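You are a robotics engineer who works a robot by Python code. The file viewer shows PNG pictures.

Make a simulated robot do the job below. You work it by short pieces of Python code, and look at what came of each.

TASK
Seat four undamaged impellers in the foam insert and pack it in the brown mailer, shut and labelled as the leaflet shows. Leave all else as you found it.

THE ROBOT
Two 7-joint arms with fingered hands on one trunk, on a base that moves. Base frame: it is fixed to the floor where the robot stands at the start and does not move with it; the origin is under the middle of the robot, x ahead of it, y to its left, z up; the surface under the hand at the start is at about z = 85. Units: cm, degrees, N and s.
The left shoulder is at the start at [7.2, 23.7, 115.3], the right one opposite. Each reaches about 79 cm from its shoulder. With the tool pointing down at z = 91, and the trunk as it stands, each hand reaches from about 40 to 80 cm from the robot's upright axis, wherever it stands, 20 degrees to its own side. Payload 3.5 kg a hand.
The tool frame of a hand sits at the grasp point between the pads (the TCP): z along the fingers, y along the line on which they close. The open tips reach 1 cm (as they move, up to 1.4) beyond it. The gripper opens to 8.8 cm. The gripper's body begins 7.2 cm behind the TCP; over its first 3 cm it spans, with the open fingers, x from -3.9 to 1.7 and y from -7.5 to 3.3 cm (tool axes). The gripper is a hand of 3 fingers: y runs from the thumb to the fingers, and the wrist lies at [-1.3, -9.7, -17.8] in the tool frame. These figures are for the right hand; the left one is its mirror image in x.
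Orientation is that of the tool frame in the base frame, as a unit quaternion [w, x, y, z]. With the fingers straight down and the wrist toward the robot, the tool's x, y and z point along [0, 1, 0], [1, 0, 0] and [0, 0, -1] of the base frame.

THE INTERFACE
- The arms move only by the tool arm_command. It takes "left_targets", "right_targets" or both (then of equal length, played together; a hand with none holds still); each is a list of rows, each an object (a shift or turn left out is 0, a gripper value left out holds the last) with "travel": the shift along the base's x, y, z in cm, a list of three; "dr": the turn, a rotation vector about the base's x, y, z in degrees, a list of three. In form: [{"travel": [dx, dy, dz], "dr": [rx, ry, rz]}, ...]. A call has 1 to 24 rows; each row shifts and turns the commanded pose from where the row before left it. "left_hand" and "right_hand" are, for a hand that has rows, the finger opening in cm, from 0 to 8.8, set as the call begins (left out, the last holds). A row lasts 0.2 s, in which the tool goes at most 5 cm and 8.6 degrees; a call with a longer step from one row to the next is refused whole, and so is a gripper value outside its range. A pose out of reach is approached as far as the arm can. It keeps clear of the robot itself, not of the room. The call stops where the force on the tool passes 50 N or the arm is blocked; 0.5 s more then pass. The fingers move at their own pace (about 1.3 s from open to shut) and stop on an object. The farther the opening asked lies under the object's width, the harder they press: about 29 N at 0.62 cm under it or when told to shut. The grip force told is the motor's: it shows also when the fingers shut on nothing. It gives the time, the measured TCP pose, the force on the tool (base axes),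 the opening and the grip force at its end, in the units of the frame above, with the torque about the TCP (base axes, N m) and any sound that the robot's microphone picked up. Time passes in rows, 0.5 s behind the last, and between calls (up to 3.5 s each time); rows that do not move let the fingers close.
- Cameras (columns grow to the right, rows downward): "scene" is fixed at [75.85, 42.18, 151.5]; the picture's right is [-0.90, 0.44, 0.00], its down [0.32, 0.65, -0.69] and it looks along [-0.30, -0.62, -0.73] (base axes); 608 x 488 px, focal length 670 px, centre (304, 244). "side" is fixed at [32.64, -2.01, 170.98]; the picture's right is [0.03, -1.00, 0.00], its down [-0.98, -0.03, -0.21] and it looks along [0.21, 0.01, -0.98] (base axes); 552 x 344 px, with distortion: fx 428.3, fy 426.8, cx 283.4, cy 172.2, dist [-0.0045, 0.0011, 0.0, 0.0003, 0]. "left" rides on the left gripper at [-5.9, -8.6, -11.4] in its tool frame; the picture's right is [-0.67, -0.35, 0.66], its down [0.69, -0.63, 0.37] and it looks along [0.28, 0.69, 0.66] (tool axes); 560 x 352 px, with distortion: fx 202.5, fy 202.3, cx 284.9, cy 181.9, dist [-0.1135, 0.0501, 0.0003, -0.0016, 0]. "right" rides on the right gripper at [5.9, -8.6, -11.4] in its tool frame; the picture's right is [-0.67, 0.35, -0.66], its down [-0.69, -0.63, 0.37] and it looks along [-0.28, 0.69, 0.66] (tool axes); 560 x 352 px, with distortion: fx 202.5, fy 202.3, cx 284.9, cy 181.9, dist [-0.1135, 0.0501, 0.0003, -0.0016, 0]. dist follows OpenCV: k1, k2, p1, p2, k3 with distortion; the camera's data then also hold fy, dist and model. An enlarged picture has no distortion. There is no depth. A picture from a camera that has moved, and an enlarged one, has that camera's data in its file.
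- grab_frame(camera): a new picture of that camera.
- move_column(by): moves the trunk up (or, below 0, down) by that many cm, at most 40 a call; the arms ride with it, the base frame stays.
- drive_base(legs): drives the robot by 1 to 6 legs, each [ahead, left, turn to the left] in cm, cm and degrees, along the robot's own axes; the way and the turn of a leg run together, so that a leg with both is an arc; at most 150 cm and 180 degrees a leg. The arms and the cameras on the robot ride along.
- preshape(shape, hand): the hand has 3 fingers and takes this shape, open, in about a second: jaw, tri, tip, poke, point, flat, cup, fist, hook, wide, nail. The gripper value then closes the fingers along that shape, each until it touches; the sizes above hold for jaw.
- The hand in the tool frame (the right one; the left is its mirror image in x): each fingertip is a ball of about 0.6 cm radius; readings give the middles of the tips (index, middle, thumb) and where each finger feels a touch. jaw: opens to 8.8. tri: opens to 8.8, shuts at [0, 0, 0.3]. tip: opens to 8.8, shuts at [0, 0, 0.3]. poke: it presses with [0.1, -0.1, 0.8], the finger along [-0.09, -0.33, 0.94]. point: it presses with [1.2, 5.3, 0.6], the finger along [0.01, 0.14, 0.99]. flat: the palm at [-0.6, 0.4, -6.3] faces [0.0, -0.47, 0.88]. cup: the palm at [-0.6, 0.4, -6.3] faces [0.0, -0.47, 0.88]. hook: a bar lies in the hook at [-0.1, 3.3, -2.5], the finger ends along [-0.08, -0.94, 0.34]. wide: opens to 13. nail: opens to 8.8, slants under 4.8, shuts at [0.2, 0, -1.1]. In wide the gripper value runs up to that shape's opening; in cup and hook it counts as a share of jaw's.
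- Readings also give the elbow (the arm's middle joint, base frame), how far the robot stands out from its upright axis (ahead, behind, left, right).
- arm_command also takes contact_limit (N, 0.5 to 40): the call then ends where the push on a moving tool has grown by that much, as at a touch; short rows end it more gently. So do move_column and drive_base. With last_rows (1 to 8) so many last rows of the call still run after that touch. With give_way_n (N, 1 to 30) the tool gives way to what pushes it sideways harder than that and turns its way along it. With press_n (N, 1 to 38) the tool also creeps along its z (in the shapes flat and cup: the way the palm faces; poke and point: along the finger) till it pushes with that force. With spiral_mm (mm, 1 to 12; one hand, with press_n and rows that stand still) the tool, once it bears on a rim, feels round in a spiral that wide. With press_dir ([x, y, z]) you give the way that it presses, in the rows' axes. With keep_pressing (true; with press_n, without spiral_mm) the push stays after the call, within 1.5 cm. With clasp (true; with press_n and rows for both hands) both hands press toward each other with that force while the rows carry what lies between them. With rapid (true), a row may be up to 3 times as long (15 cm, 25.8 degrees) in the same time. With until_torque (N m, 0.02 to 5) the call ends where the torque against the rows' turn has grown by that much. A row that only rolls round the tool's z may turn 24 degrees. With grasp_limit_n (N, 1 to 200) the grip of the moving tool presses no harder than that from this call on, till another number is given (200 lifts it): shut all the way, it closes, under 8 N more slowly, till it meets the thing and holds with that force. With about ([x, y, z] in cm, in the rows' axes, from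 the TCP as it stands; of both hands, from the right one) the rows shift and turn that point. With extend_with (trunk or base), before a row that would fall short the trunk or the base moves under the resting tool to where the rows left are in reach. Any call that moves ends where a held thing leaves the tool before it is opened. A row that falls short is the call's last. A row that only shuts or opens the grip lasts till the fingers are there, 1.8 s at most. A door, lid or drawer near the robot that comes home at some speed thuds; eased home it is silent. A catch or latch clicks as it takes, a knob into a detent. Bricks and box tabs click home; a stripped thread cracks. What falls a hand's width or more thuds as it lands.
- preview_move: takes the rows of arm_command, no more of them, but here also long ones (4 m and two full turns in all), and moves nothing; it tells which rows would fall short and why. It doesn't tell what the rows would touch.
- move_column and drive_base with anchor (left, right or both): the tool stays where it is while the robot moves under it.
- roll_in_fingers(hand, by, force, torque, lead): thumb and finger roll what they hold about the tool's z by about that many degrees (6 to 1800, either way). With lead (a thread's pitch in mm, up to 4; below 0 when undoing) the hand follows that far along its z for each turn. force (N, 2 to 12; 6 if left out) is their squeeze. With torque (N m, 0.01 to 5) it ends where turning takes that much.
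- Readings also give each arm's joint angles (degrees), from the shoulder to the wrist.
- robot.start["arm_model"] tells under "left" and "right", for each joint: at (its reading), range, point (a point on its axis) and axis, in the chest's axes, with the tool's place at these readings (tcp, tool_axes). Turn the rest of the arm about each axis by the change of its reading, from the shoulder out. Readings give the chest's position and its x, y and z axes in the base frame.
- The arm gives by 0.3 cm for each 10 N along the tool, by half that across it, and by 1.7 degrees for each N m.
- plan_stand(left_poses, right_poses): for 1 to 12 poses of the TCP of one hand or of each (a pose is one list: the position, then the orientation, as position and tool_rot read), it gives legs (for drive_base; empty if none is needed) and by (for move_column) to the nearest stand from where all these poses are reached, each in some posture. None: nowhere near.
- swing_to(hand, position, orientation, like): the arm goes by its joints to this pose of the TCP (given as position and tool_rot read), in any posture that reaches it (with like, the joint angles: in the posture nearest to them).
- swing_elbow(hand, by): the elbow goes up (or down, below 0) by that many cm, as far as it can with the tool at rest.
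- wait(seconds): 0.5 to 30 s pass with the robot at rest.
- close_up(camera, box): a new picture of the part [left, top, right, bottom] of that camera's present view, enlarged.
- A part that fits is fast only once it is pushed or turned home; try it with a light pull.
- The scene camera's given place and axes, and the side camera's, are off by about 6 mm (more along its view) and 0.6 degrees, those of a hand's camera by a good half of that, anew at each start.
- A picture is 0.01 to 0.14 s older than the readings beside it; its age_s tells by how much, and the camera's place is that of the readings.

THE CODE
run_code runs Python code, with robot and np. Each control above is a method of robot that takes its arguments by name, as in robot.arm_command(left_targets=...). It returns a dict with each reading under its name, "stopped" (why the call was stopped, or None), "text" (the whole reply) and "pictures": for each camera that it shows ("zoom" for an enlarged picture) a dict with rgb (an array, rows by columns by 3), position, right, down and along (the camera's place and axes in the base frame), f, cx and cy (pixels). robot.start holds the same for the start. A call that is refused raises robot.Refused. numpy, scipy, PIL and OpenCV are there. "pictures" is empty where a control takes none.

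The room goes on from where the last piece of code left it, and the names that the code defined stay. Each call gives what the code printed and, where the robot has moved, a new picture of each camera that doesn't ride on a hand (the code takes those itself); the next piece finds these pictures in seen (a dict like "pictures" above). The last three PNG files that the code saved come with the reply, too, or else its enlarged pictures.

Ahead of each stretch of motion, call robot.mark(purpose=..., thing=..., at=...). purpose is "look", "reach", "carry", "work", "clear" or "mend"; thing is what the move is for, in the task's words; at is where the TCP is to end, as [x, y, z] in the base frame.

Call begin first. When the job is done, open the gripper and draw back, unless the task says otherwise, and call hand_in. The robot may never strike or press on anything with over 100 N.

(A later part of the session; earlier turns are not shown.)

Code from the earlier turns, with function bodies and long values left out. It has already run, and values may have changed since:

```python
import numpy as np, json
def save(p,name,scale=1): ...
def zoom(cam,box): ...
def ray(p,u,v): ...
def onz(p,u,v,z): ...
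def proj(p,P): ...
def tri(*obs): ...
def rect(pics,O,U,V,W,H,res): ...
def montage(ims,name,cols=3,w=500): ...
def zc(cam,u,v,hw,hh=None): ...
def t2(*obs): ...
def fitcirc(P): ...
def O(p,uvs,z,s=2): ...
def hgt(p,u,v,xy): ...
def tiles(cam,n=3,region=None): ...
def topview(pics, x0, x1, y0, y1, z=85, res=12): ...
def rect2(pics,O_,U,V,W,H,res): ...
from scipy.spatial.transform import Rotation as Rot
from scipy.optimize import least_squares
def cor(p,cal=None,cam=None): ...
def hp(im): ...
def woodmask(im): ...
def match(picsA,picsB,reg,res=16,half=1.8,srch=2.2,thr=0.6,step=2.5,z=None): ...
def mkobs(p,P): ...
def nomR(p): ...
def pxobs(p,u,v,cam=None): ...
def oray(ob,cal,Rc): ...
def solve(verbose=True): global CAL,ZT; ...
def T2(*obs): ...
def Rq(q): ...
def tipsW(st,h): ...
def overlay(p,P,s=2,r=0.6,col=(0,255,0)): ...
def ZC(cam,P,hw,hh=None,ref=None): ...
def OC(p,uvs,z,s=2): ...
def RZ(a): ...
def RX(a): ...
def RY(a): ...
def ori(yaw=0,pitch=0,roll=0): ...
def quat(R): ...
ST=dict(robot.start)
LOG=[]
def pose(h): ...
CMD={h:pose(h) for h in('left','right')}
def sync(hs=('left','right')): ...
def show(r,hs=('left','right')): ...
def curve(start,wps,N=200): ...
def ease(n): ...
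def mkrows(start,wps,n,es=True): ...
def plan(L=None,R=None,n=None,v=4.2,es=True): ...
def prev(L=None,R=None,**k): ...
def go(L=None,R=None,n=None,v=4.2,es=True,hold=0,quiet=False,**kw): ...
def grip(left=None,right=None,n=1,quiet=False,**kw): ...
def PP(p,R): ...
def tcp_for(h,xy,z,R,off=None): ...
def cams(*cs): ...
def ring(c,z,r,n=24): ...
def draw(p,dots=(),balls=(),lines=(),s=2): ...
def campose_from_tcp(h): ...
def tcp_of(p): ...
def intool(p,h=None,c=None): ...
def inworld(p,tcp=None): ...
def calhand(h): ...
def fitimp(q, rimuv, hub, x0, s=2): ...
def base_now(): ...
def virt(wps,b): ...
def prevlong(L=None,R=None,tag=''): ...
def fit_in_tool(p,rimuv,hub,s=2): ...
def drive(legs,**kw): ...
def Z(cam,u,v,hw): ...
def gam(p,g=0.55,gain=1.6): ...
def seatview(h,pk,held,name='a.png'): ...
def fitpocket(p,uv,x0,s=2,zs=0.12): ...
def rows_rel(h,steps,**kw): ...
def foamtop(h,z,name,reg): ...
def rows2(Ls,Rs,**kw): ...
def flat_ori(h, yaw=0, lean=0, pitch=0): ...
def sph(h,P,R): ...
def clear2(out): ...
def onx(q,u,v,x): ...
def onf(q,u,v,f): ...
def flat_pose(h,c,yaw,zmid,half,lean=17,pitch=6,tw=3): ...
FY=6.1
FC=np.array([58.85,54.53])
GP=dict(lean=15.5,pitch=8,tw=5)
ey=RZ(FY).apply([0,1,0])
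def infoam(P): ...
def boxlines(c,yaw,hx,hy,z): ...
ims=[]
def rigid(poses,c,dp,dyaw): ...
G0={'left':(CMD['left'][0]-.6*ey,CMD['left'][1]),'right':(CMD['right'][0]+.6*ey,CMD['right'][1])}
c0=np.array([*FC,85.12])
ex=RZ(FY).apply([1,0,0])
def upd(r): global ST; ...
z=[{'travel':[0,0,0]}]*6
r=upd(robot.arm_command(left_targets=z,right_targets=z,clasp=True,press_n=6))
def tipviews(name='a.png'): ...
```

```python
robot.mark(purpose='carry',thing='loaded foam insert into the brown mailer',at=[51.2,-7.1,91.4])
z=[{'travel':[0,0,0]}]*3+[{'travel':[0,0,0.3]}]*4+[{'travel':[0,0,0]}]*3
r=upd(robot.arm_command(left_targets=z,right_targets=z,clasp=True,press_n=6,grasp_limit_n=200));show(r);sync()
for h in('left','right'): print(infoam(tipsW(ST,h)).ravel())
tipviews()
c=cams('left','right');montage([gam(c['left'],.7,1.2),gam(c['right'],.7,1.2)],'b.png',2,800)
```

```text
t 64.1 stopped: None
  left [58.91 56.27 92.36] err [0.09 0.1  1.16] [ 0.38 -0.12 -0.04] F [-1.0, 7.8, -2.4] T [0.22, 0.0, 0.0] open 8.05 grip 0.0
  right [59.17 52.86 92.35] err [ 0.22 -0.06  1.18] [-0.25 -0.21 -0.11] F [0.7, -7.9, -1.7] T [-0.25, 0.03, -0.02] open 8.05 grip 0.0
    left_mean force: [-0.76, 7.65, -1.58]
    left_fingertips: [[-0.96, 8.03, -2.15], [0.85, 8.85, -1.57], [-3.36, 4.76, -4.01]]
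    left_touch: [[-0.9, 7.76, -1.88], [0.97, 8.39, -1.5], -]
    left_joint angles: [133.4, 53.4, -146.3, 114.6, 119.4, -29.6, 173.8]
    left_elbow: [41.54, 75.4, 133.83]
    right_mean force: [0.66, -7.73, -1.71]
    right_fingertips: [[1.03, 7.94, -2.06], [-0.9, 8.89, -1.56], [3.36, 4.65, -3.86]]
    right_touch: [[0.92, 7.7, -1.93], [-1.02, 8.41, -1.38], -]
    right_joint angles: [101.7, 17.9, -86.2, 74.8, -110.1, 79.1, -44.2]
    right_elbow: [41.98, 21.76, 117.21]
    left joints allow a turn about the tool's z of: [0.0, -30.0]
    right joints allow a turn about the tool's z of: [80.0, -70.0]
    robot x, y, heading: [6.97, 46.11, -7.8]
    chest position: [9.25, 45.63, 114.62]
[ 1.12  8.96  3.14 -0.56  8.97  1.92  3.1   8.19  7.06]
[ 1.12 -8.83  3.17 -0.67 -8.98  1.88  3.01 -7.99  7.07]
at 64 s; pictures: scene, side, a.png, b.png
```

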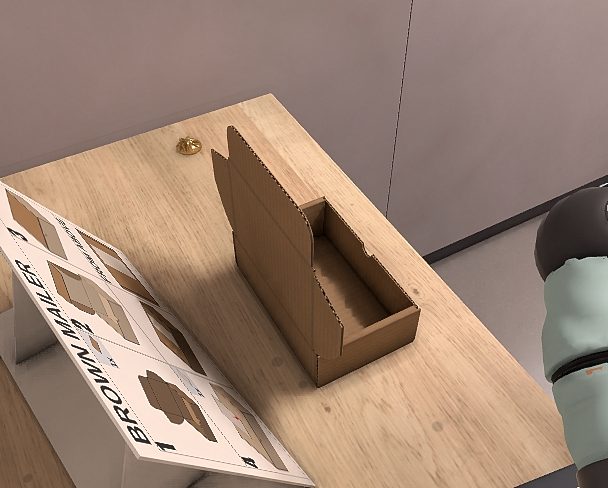

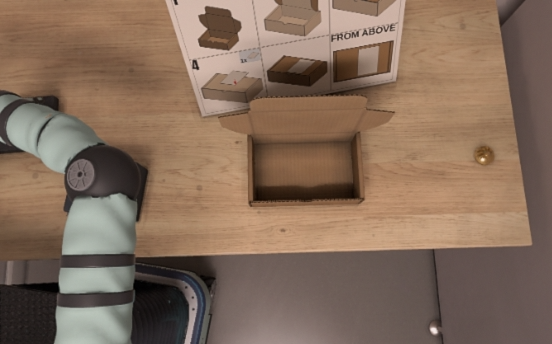

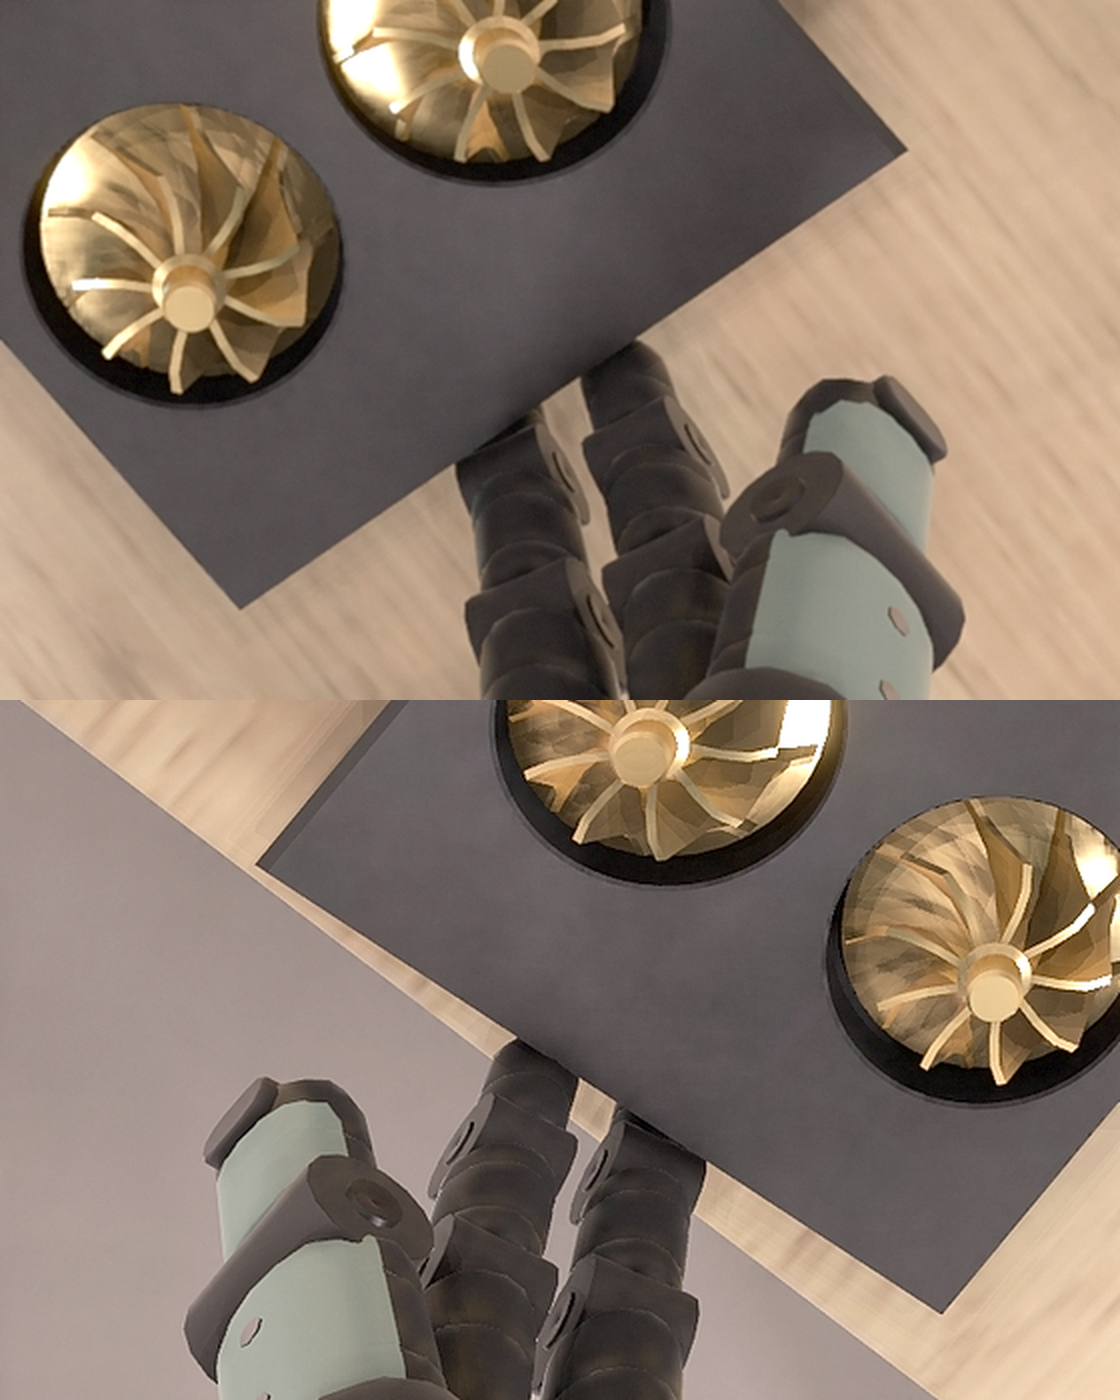

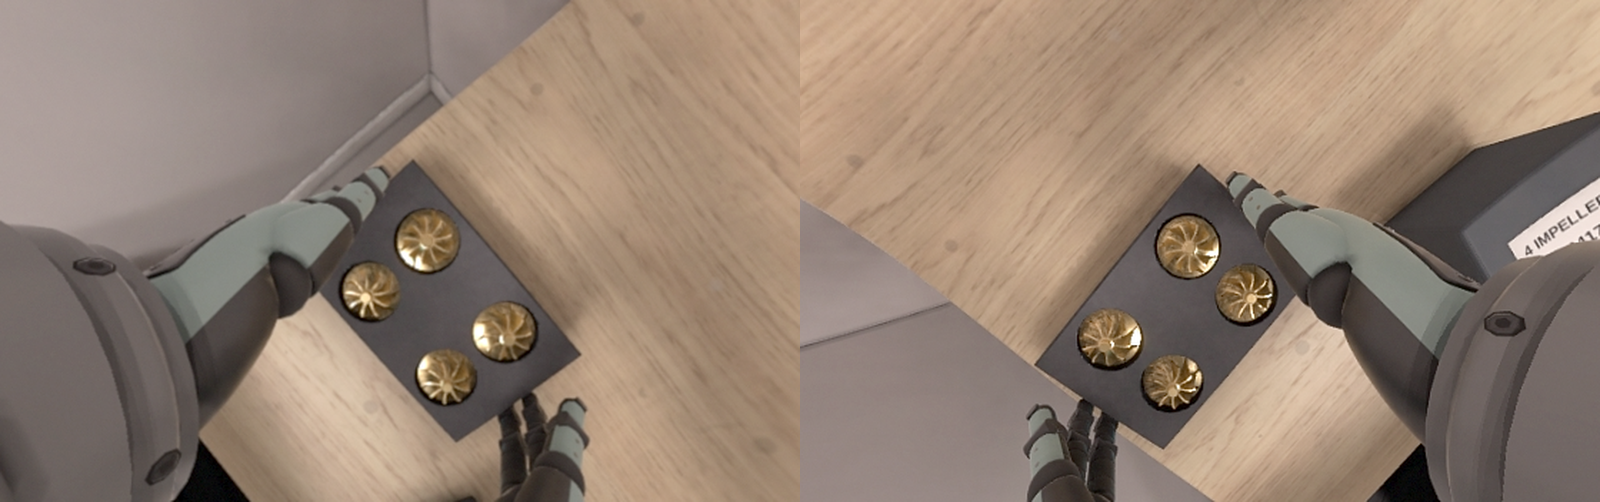

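```python
def foam_now():
    t={h:tipsW(ST,h)[:2] for h in('left','right')}
    c=(t['left'].mean(0)+t['right'].mean(0))/2;d=t['left'].mean(0)-t['right'].mean(0)
    return np.r_[c[:2],(t['left'][1,2]+t['right'][1,2])/2-0.72],np.degrees(np.arctan2(-d[0],d[1]))
def clasp_go(wps,n=None,v=2.0,hold=0,press=7,preview=False,**kw):
    c,yw=foam_now();start=(c,Rot.identity())
    W=[(np.array(p,float),R) for p,R in wps]
    for k in([n] if n else range(2,25)):
        rows,end,P,Rr=mkrows(start,W,k)
        if n or max(np.linalg.norm(x['travel']) for x in rows)<=v: break
    if preview:
        seq={h:[(Rr[i].apply(CMD[h][0]-c)+P[i],Rr[i]*CMD[h][1]) for i in range(1,len(P))] for h in CMD}
        prevlong(seq['left'],seq['right'],f'{len(rows)} rows');return
    rows=rows+[{'travel':[0,0,0]}]*hold
    r=upd(robot.arm_command(left_targets=rows,right_targets=rows,clasp=True,press_n=press,about=[float(x) for x in c-pose('right')[0]],**kw));sync();show(r);print('foam',foam_now());return r
c,yw=foam_now();print(c,yw)
b=base_now();tgt=np.r_[b[:2],94.5]+RZ(b[2]).apply([51.5,0,0]);print(tgt)
W=[(c+[0,0,4],RZ(-1)),([58.8,50,94.2],RZ(-6)),(tgt,RZ(b[2]-FY))]
clasp_go(W,preview=True)
```

```text
[59.1  54.59 86.3 ] 5.927324693171114
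[57.99 39.12 94.5 ]
15 rows every row is in reach
at 64 s; pictures: scene, side
```

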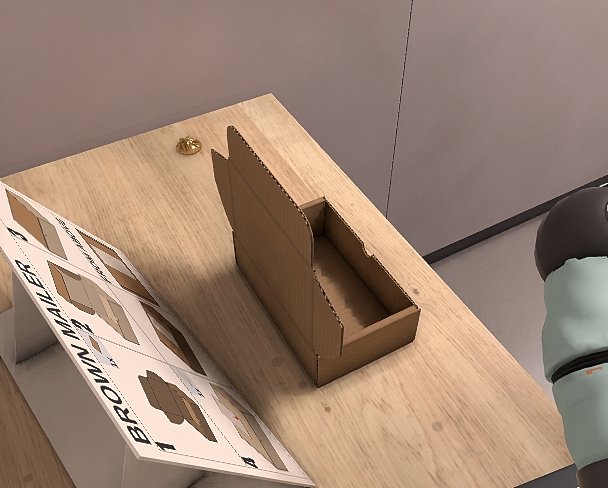

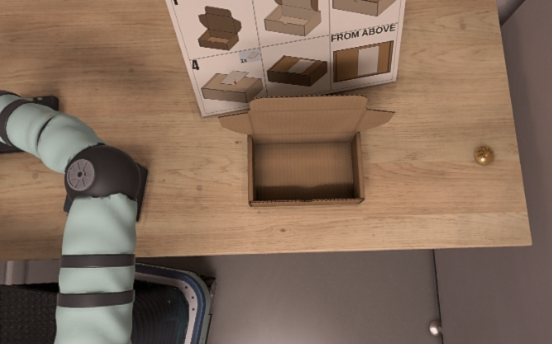

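```python
r=clasp_go(W,n=20)
c=cams('left','right');montage([gam(c['left'],.7,1.2),gam(c['right'],.7,1.2)],'b.png',2,800)
```

```text
t 68.5 stopped: None
  left [ 57.86  39.47 100.68] err [0. 0. 0.] [0. 0. 0.] F [0.4, -0.3, -0.7] T [0.01, -0.03, -0.01] open 8.05 grip 0.1
  right [ 57.69  38.44 100.61] err [0. 0. 0.] [0. 0. 0.] F [-0.5, -1.1, -0.2] T [0.0, 0.03, 0.03] open 0.0 grip 0.1
    left_fingertips: [[-1.01, 8.01, -1.95], [0.84, 8.89, -1.62], [-3.36, 4.76, -4.01]]
    left_joint angles: [135.8, 39.0, -125.7, 99.8, 142.0, -48.8, 168.4]
    left_elbow: [42.26, 67.02, 135.24]
    right_fingertips: [[1.06, 7.94, -1.78], [-0.94, 8.9, -1.65], [3.36, 4.65, -3.86]]
    right_joint angles: [105.2, 46.1, -83.8, 99.7, -108.1, 85.1, -34.8]
    right_elbow: [38.12, 8.89, 123.12]
    left joints allow a turn about the tool's z of: [30.0, -20.0]
    right joints allow a turn about the tool's z of: [310.0, -70.0]
    robot x, y, heading: [6.97, 46.11, -7.8]
    chest position: [9.21, 45.45, 114.56]
    heard: thud
foam (array([57.86, 38.98, 94.57]), np.float64(-7.673120829180306))
at 69 s; pictures: scene, side, b.png
```

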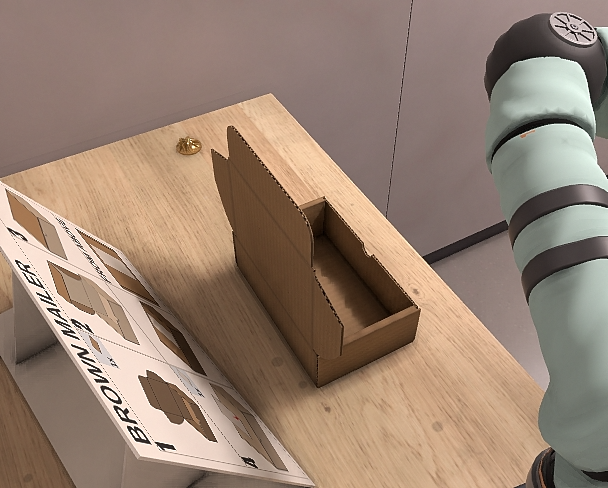

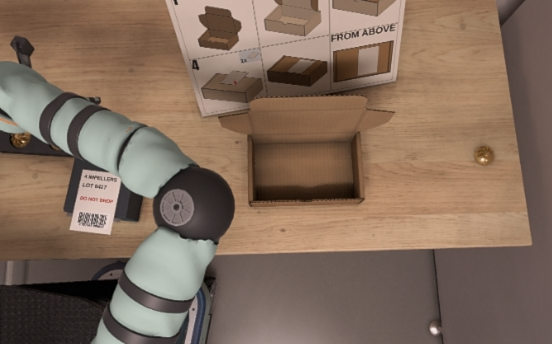

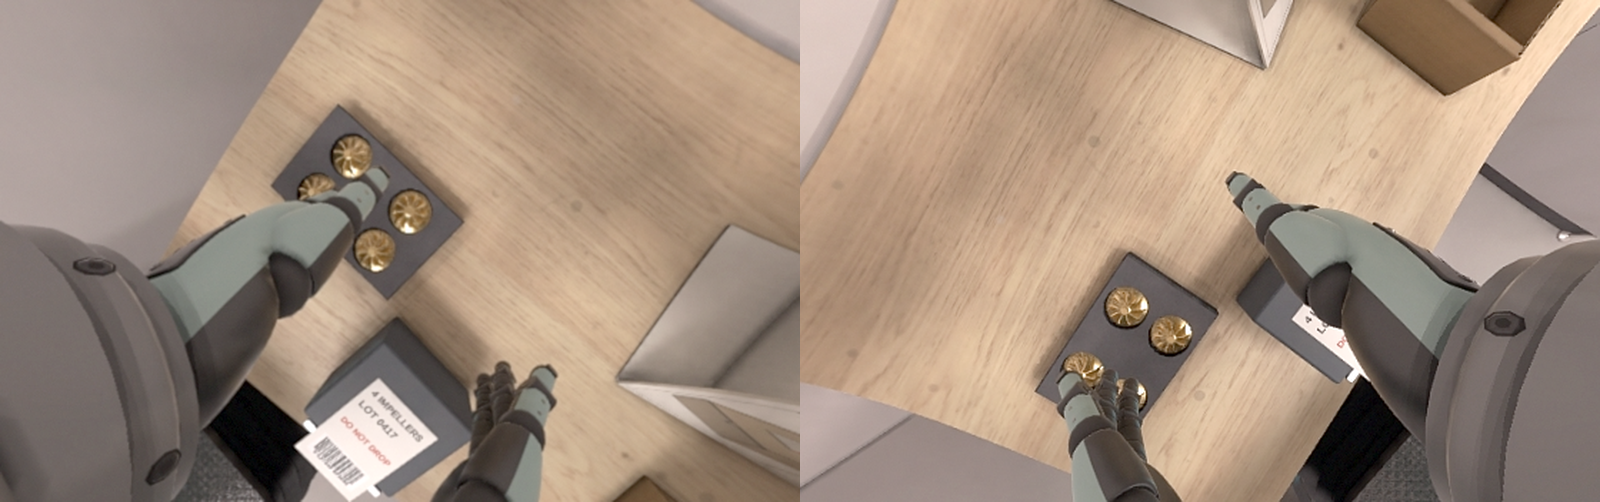

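```python
print(LOG[-1]['text'])
def topv(h,z,reg,x0,x1,y0,y1,res=60,n=3):
    T=tiles(h,n,reg);return gam(topview([inworld(p) for p in T],x0,x1,y0,y1,z=z,res=res),.7,1.3)
save(topv('left',87.55,(180,60,340,220),50,68,38,62,n=4),'a.png')
save(topv('right',87.6,(150,160,310,330),50,68,38,62,n=4),'b.png')
```

```text
time: 68.5
left_position: [57.86, 39.47, 100.68]
left_tool_rot: [0.053, 0.045, 0.917, -0.392]
left_wrist_force: [0.4, -0.3, -0.7]
left_ft_torque: [0.01, -0.03, -0.01]
left_opening: 8.05
left_grip_force: 0.1
left_shape: flat
left_fingertips: [[-1.01, 8.01, -1.95], [0.84, 8.89, -1.62], [-3.36, 4.76, -4.01]]
left_joint angles: [135.8, 39.0, -125.7, 99.8, 142.0, -48.8, 168.4]
left_elbow: [42.26, 67.02, 135.24]
right_position: [57.69, 38.44, 100.61]
right_tool_rot: [-0.382, 0.915, -0.075, 0.104]
right_wrist_force: [-0.5, -1.1, -0.2]
right_ft_torque: [0.0, 0.03, 0.03]
right_opening: 0.0
right_grip_force: 0.1
right_shape: flat
right_fingertips: [[1.06, 7.94, -1.78], [-0.94, 8.9, -1.65], [3.36, 4.65, -3.86]]
right_joint angles: [105.2, 46.1, -83.8, 99.7, -108.1, 85.1, -34.8]
right_elbow: [38.12, 8.89, 123.12]
left joints allow a turn about the tool's z of: [30.0, -20.0]
right joints allow a turn about the tool's z of: [310.0, -70.0]
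trunk travel left (down, up): [-22.3, 23.2]
robot x, y, heading: [6.97, 46.11, -7.8]
stands out: [56.0, 23.6, 32.3, 38.9]
chest position: [9.21, 45.45, 114.56]
chest axes: [[0.9798, -0.1367, -0.1457], [0.1383, 0.9904, 0.0004], [0.1443, -0.0206, 0.9893]]
heard: thud
at 69 s; pictures: a.png, b.png
```

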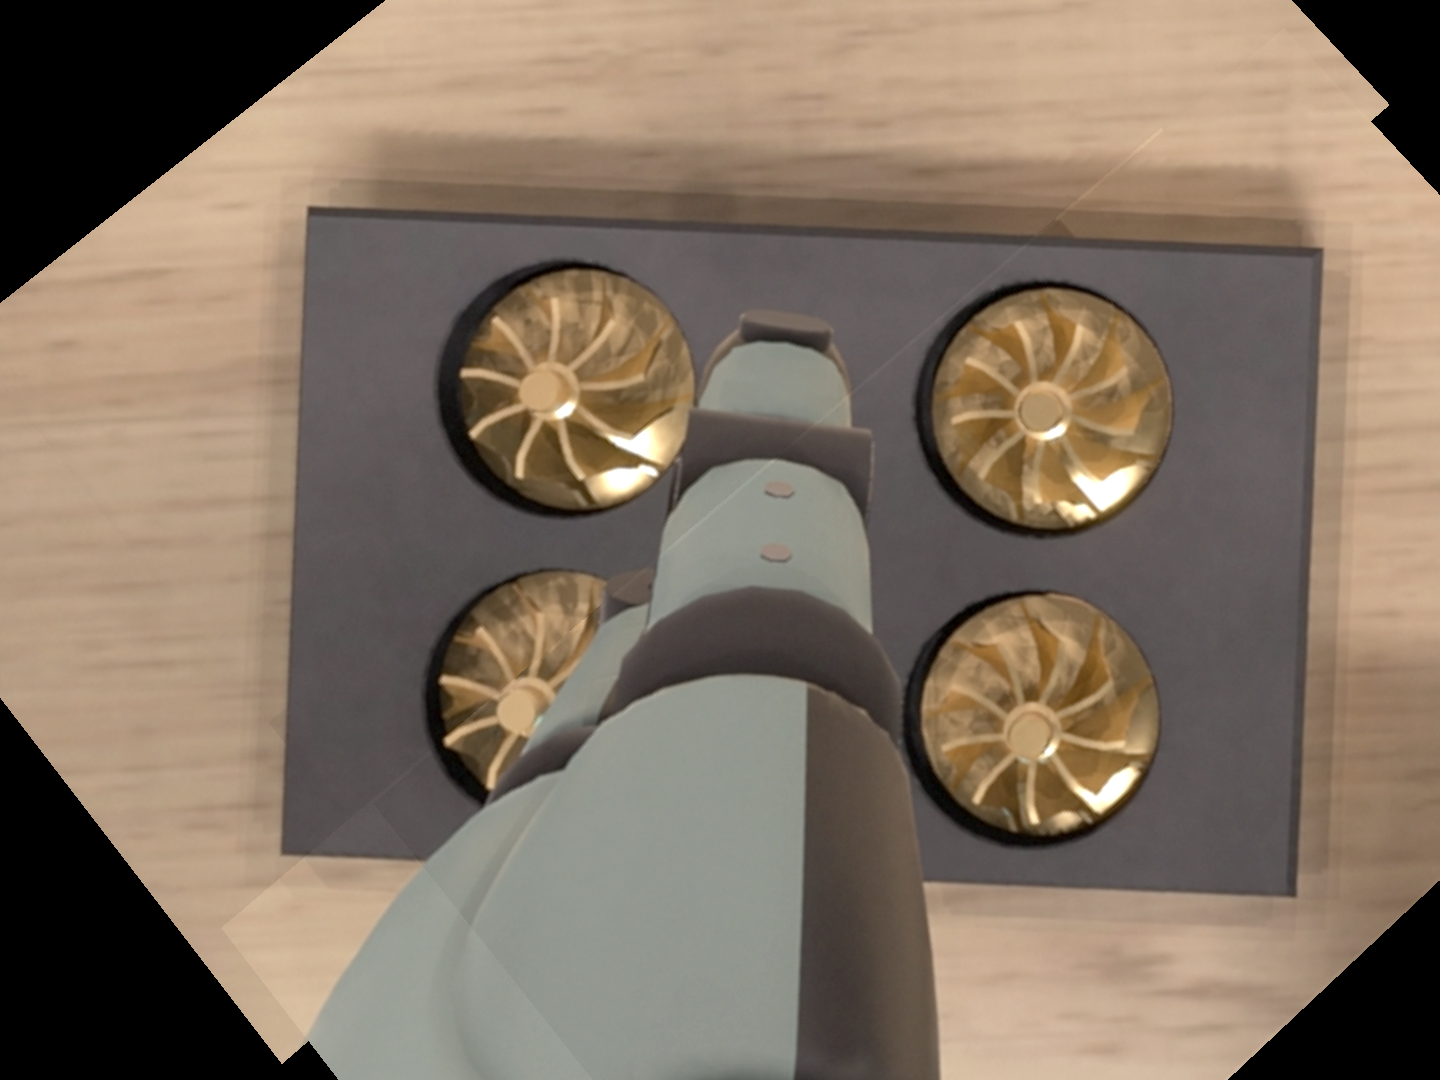

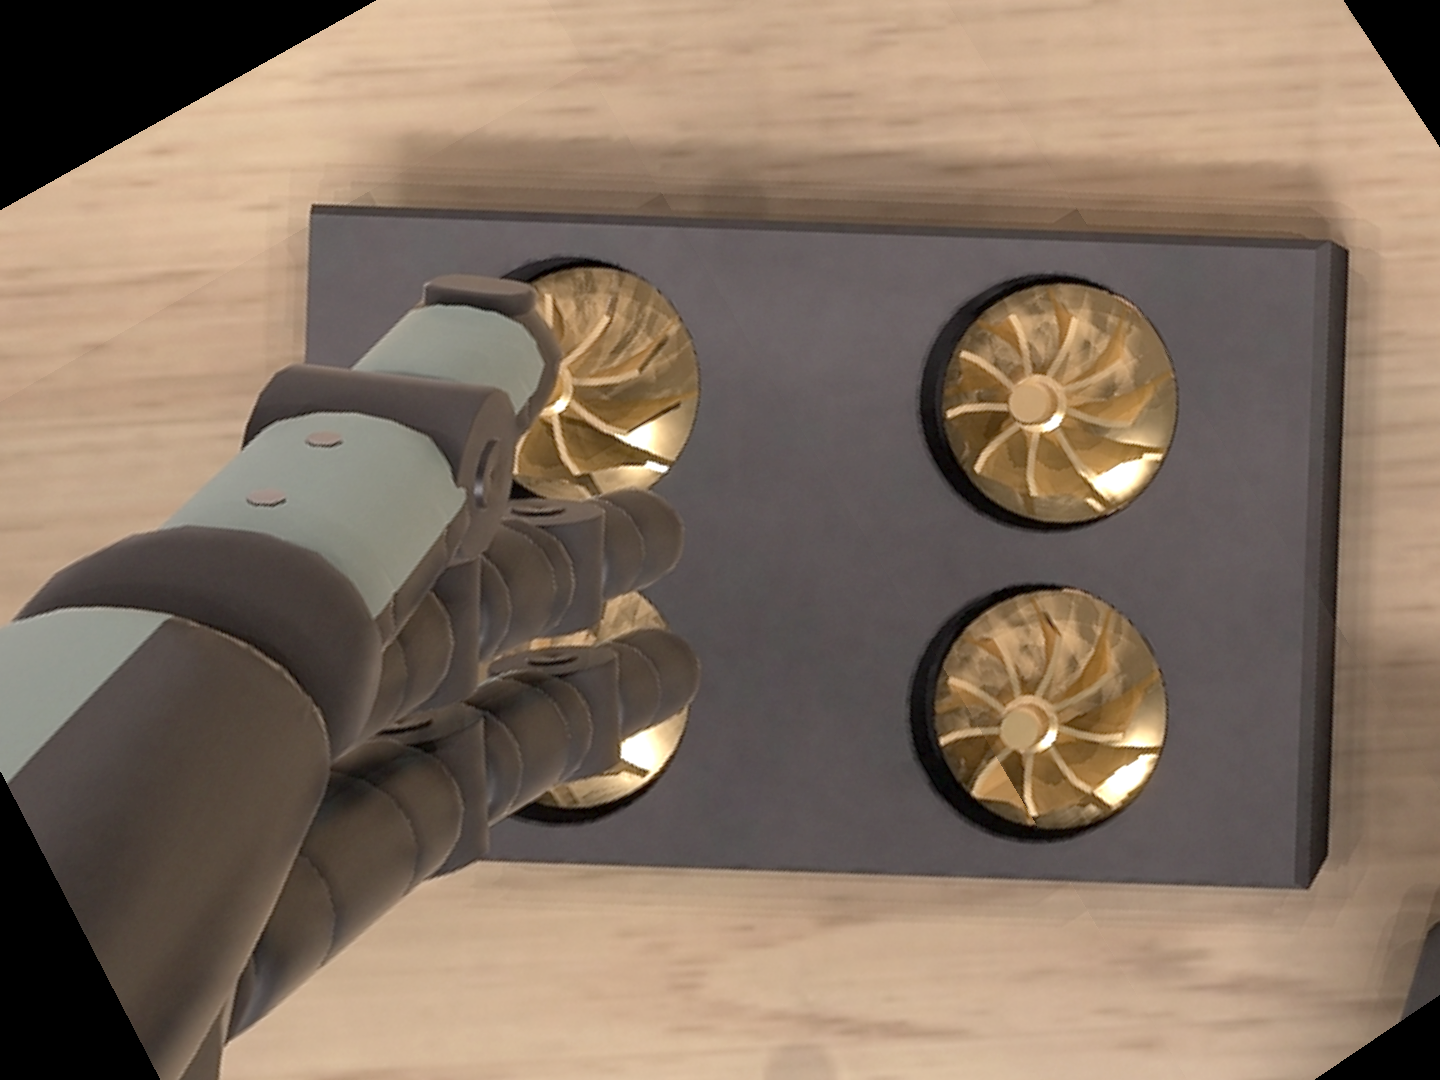

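```python
AM=robot.start['arm_model']
def fk(h,q):
    m=AM[h];R=np.eye(3);t=np.zeros(3);pts=[]
    for i in range(7):
        a=np.array(m['axis'][i]);p=np.array(m['point'][i]);pts.append(R@p+t)
        Ri=Rot.from_rotvec(a/np.linalg.norm(a)*np.radians(q[i]-m['at'][i])).as_matrix()
        t=R@(p-Ri@p)+t;R=R@Ri
    return R@np.array(m['tcp'])+t,Rot.from_matrix(R@np.array(m['tool_axes']).T),np.array(pts)
def chest(b=None):
    C=np.array(ST['chest position']);A=Rot.from_matrix(np.array(ST['chest axes']).T)
    if b is not None:
        n=base_now();Rr=RZ(b[2]-n[2]);C=Rr.apply(C-[n[0],n[1],0])+[b[0],b[1],0];A=Rr*A
    return C,A
def ik(h,P,R,q0,b=None,elz=None,lim=False):
    C,A=chest(b);Pc=A.inv().apply(P-C);Rc=A.inv()*R;rg=np.array(AM[h]['range'])
    def f(q):
        p,r,pts=fk(h,q);e=list(p-Pc)+list((r*Rc.inv()).as_rotvec()*20)
        if elz is not None: e.append(((A.apply(pts[3])+C)[2]-elz)*0.3)
        e+=list((q-q0)*(0.0005 if elz is not None else 0.003))
        if lim: e+=list(np.maximum(0,q-rg[:,1]+3)*.3)+list(np.maximum(0,rg[:,0]+3-q)*.3)
        return e
    s=least_squares(f,np.array(q0,float));return s.x,round(float(np.linalg.norm(s.fun[:6])),2),A.apply(fk(h,s.x)[2])+C
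for h in('left','right'):
    C,A=chest();p,r,pts=fk(h,ST[h+'_joint angles']);print(h,A.apply(p)+C,ST[h+'_position'],np.degrees((A*r*pose(h)[1].inv()).magnitude()))
FC=np.array([58.72,48.55]);FY=-2.2
np.set_printoptions(precision=1,linewidth=150)
for b in[(6.97,46.1,-7.8),(6.97,46.1,3.3),(4,48,8)]:
  for dz in(0,9):
    l=flat_pose('left',FC,FY,85.85+dz,9.0,**GP)
    for elz in(115,125,133):
        q,e,pts=ik('left',*l,ST['left_joint angles'],b,elz+dz*.3);print(b,dz,elz,q,e)
np.set_printoptions(precision=2)
```

```text
left [ 57.56  39.53 100.87] [57.86, 39.47, 100.68] 0.22957882832955703
right [ 57.37  38.48 100.84] [57.69, 38.44, 100.61] 0.26790345614264294
(6.97, 46.1, -7.8) 0 115 [ 82.2  60.1 -76.5 109.9 104.2 -82.7 192.8] 0.0
(6.97, 46.1, -7.8) 0 125 [ 109.5   58.3 -112.3  109.8  107.7  -54.7  185. ] 0.0
(6.97, 46.1, -7.8) 0 133 [ 131.5   42.4 -144.4  108.8  128.3  -24.9  162.7] 0.0
(6.97, 46.1, -7.8) 9 115 [ 86.3  62.3 -65.4 110.6 118.9 -97.9 197.3] 0.0
(6.97, 46.1, -7.8) 9 125 [ 114.3   64.6 -102.3  110.8  121.8  -70.1  184.5] 0.0
(6.97, 46.1, -7.8) 9 133 [ 137.5   54.4 -134.4  110.   134.9  -45.6  165.8] 0.0
(6.97, 46.1, 3.3) 0 115 [ 89.3  43.7 -80.4  97.4 106.9 -81.7 185.8] 0.0
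(6.97, 46.1, 3.3) 0 125 [ 112.7   41.2 -112.1   97.2  117.1  -52.8  174.7] 0.0
(6.97, 46.1, 3.3) 0 133 [ 137.    18.3 -150.8   96.1  184.7  -23.8  115.1] 0.0
(6.97, 46.1, 3.3) 9 115 [ 93.   45.7 -69.3  98.1 118.7 -97.3 190.8] 0.0
(6.97, 46.1, 3.3) 9 125 [ 116.1   47.5 -101.1   98.2  126.8  -69.   176.6] 0.0
(6.97, 46.1, 3.3) 9 133 [ 137.7   36.8 -132.5   97.5  151.3  -44.2  150.9] 0.0
(4, 48, 8) 0 115 [ 93.6  30.8 -82.2  80.8 110.8 -80.7 176.9] 0.0
(4, 48, 8) 0 125 [ 116.5   26.7 -117.1   80.5  133.5  -50.6  159.8] 0.0
(4, 48, 8) 0 133 [ 135.6    6.9 -152.7   80.5  200.1  -34.5  110.1] 0.27
(4, 48, 8) 9 115 [ 97.1  32.8 -71.   81.6 119.2 -96.8 182.7] 0.0
(4, 48, 8) 9 125 [ 119.2   33.6 -104.8   81.6  136.   -67.6  165.9] 0.0
(4, 48, 8) 9 133 [ 144.7   12.  -151.4   80.7  200.9  -46.5  116.3] 0.06
at 69 s; pictures: none, as the robot has not moved
```

```python
g=cams('scene','side')
print([onz(cor(g['scene']),u,v,0) for u,v in[(429,265),(537,217)]])
print([onz(cor(g['side']),u,v,0) for u,v in[(435,252),(441,340),(435,328)]])
p=Z('side',460,280,90);save(gam(p),'a.png',2)
p=Z('scene',440,220,150);save(gam(p,.7,1.2),'b.png',1.5)
p=Z('right',520,130,60);save(gam(p,.7,1.2),'c.png',1.5)
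```

```text
[array([-17.08, -63.65,   0.  ]), array([-60.15, -65.85,   0.  ])]
[array([ 38.16, -61.32,   0.  ]), array([  5.33, -62.07,   0.  ]), array([  9.61, -60.  ,   0.  ])]
at 69 s; pictures: a.png, b.png, c.png
```

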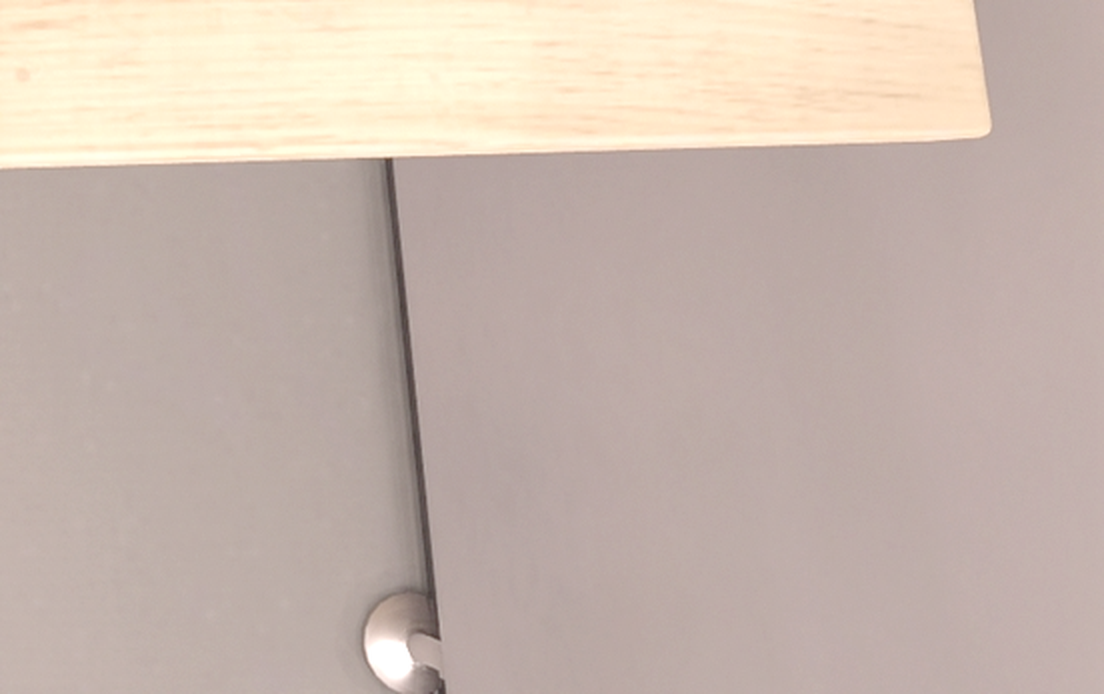

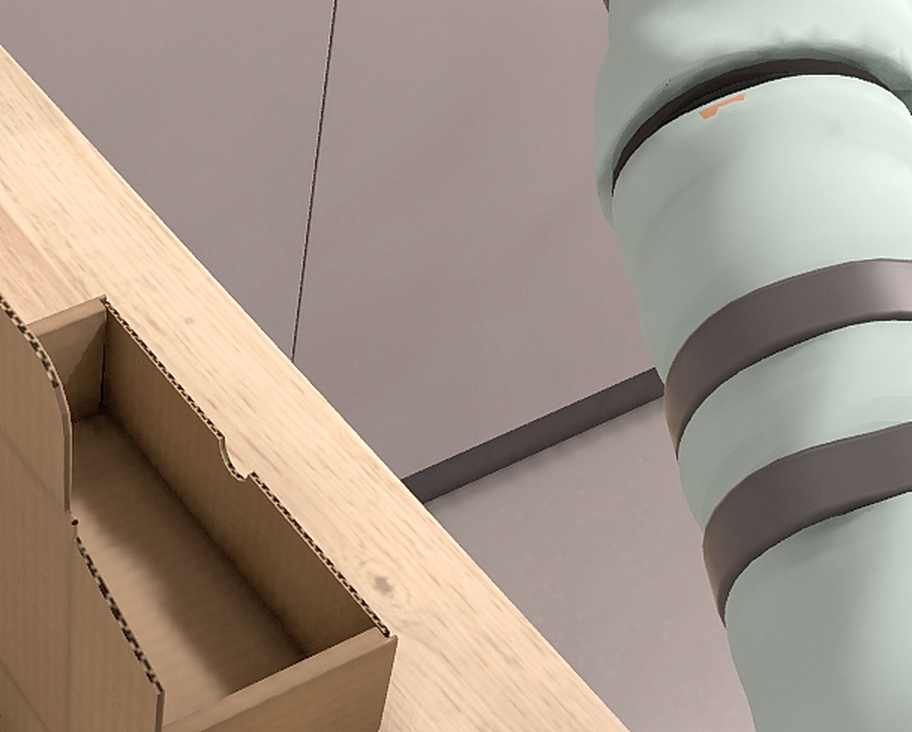

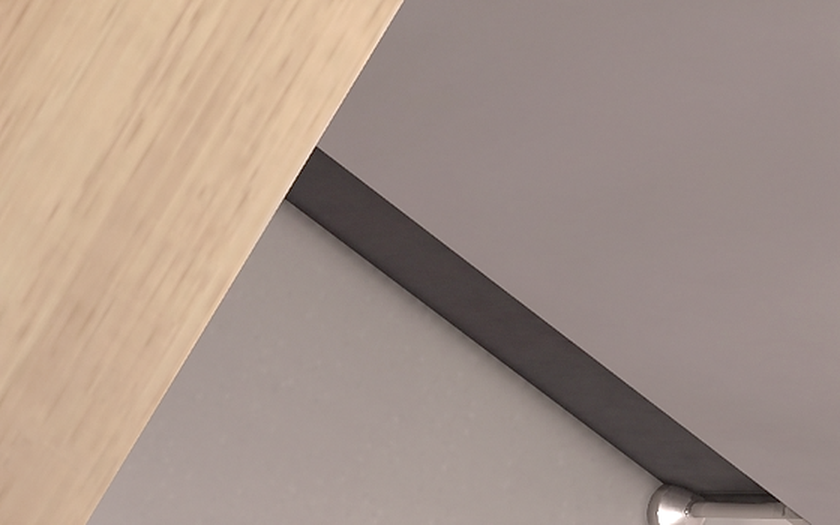

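```python
np.set_printoptions(precision=0,linewidth=170)
for ahead,left,ry in[(51,0,-5),(54,0,-8),(54,0,-12),(57,0,-8),(57,-4,-10),(54,3,-12),(58,0,-12)]:
    hd=FY-ry;b=np.r_[FC-RZ(hd).apply([ahead,left,0])[:2],hd];s=''
    for dz in(0,9):
        l=flat_pose('left',FC,FY,85.85+dz,9.0,**GP)
        for elz in np.arange(110,138,2.):
            q,e,pts=ik('left',*l,[115,40,-105,90,125,-60,168],b,elz)
            if q[6]<=169: break
        s+=f' dz{dz} elbow {elz} {q} e={e}'
    r_=flat_pose('right',FC,FY,85.85,9.0,**GP);q,e,pts=ik('right',*r_,ST['right_joint angles'],b,118)
    print((ahead,left,ry),s,'| R',q,RZ(-hd).apply(pts[3]-[b[0],b[1],0]))
np.set_printoptions(precision=2)
```

```text
(51, 0, -5)  dz0 elbow 130.0 [ 125.   35. -130.   99.  129.  -36.  164.] e=0.0 dz9 elbow 134.0 [ 132.   43. -124.  101.  139.  -50.  163.] e=0.0 | R [  96.   44.  -89.  102. -117.   76.  -22.] [ 37. -33. 118.]
(54, 0, -8)  dz0 elbow 124.0 [ 111.   41. -111.   91.  121.  -55.  166.] e=0.0 dz9 elbow 128.0 [ 117.   46. -105.   92.  132.  -67.  167.] e=0.0 | R [  97.   41.  -90.   95. -115.   75.  -24.] [ 37. -32. 118.]
(54, 0, -12)  dz0 elbow 118.0 [ 96.  43. -90.  90. 114. -72. 168.] e=0.0 dz9 elbow 124.0 [108.  47. -91.  91. 127. -78. 168.] e=0.0 | R [  97.   41.  -90.   95. -116.   76.  -19.] [ 37. -32. 118.]
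(57, 0, -8)  dz0 elbow 118.0 [ 97.  40. -92.  82. 116. -72. 167.] e=0.0 dz9 elbow 124.0 [108.  44. -93.  83. 129. -78. 167.] e=0.0 | R [  98.   39.  -91.   86. -110.   74.  -30.] [ 37. -31. 118.]
(57, -4, -10)  dz0 elbow 116.0 [ 95.  34. -86.  77. 115. -77. 169.] e=0.0 dz9 elbow 124.0 [110.  37. -94.  78. 131. -78. 166.] e=0.0 | R [  96.   45.  -90.   91. -112.   74.  -30.] [ 36. -34. 118.]
(54, 3, -12)  dz0 elbow 116.0 [ 90.  48. -83.  92. 112. -78. 168.] e=0.0 dz9 elbow 122.0 [102.  51. -84.  93. 125. -84. 169.] e=0.0 | R [  99.   36.  -90.   92. -115.   76.  -17.] [ 38. -29. 118.]
(58, 0, -12)  dz0 elbow 110.0 [ 81.  35. -64.  77. 107. -95. 167.] e=0.0 dz9 elbow 118.0 [ 95.  41. -72.  78. 122. -95. 169.] e=0.0 | R [  98.   38.  -91.   84. -110.   74.  -27.] [ 38. -30. 118.]
at 69 s; pictures: none, as the robot has not moved
```

```python
robot.mark(purpose='mend',thing='dropped foam insert',at=[float(x) for x in flat_pose('right',FC,FY,85.85,9.0,**GP)[0]])
r=drive([[-2.65,-6.0,16.6]])
sync()
ey=RZ(FY).apply([0,1,0]);ex=RZ(FY).apply([1,0,0])
l=flat_pose('left',FC,FY,89.3,10.2,**GP);r_=flat_pose('right',FC,FY,89.3,10.2,**GP)
Lw=[(l[0]+[-.6,0,3],l[1]),l];Rw=[(r_[0]+[-.6,0,3],r_[1]),r_]
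out=prev(Lw,Rw,n=8);print(clear2(out))
r=go(Lw,Rw,n=8)
save(topv('left',87.55,(190,90,440,340),50,68,36,62,res=55),'a.png')
save(topv('right',87.6,(130,90,370,340),50,68,36,62,res=55),'b.png')
```

```text
t 70.3 stopped: None
  left [ 54.9   48.33 100.77] err [-0.64  0.34  0.09] [-0.13 -0.13  0.11] F [0.5, 0.1, -0.2] T [0.01, -0.02, 0.02] open 8.05 grip 0.0
  right [ 54.99  47.29 100.67] err [-0.68  0.33  0.06] [-0.   -0.12  0.01] F [0.4, 0.5, -0.3] T [-0.02, 0.02, 0.01] open 0.0 grip 0.2
    left_fingertips: [[-1.01, 8.01, -1.95], [0.84, 8.89, -1.62], [-3.36, 4.76, -4.01]]
    left_joint angles: [135.8, 39.1, -125.7, 99.9, 141.9, -48.7, 168.4]
    left_elbow: [31.73, 70.06, 135.17]
    right_fingertips: [[1.06, 7.94, -1.78], [-0.94, 8.9, -1.65], [3.36, 4.65, -3.86]]
    right_joint angles: [105.3, 46.0, -83.8, 99.7, -108.1, 85.1, -34.9]
    right_elbow: [45.14, 12.91, 123.4]
    robot x, y, heading: [4.9, 39.64, 9.0]
    chest position: [6.52, 39.92, 114.73]
8 rows: every row is in reach
left fingertips at the last pose, as now bent (base frame): [[60.0, 58.6, 90.3], [58.2, 59.0, 89.2], [61.9, 58.0, 94.3]]
right fingertips at the last pose, as now bent (base frame): [[59.2, 38.8, 90.4], [57.4, 38.5, 89.3], [61.2, 39.3, 94.4]]
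[-0.2 -0.7 -1.6 -0.3  0.7  1.1  1.1  1.1  1.1]
t 73.1 stopped: None
  left [58.75 51.58 94.61] err [ 0.02  0.07 -0.08] [0.04 0.17 0.19] F [0.6, 0.0, 0.5] T [0.01, -0.01, 0.04] open 8.05 grip 0.1
  right [58.52 45.8  94.59] err [ 0.01  0.2  -0.1 ] [ 0.24  0.09 -0.04] F [-0.3, 0.1, -0.5] T [0.01, 0.0, 0.02] open 0.0 grip 0.0
    left_fingertips: [[-1.01, 8.01, -1.95], [0.84, 8.89, -1.62], [-3.36, 4.76, -4.01]]
    left_joint angles: [120.8, 40.0, -121.5, 88.7, 137.8, -50.6, 149.5]
    left_elbow: [34.79, 72.64, 128.51]
    right_fingertips: [[1.06, 7.94, -1.78], [-0.94, 8.9, -1.65], [3.36, 4.65, -3.86]]
    right_joint angles: [98.8, 44.2, -86.5, 95.9, -114.1, 80.2, -24.0]
    right_elbow: [45.52, 13.22, 119.32]
    left joints allow a turn about the tool's z of: [30.0, -30.0]
    right joints allow a turn about the tool's z of: [330.0, -60.0]
    robot x, y, heading: [4.9, 39.65, 9.0]
    chest position: [6.61, 39.97, 114.58]
at 73 s; pictures: scene, side, a.png, b.png
```

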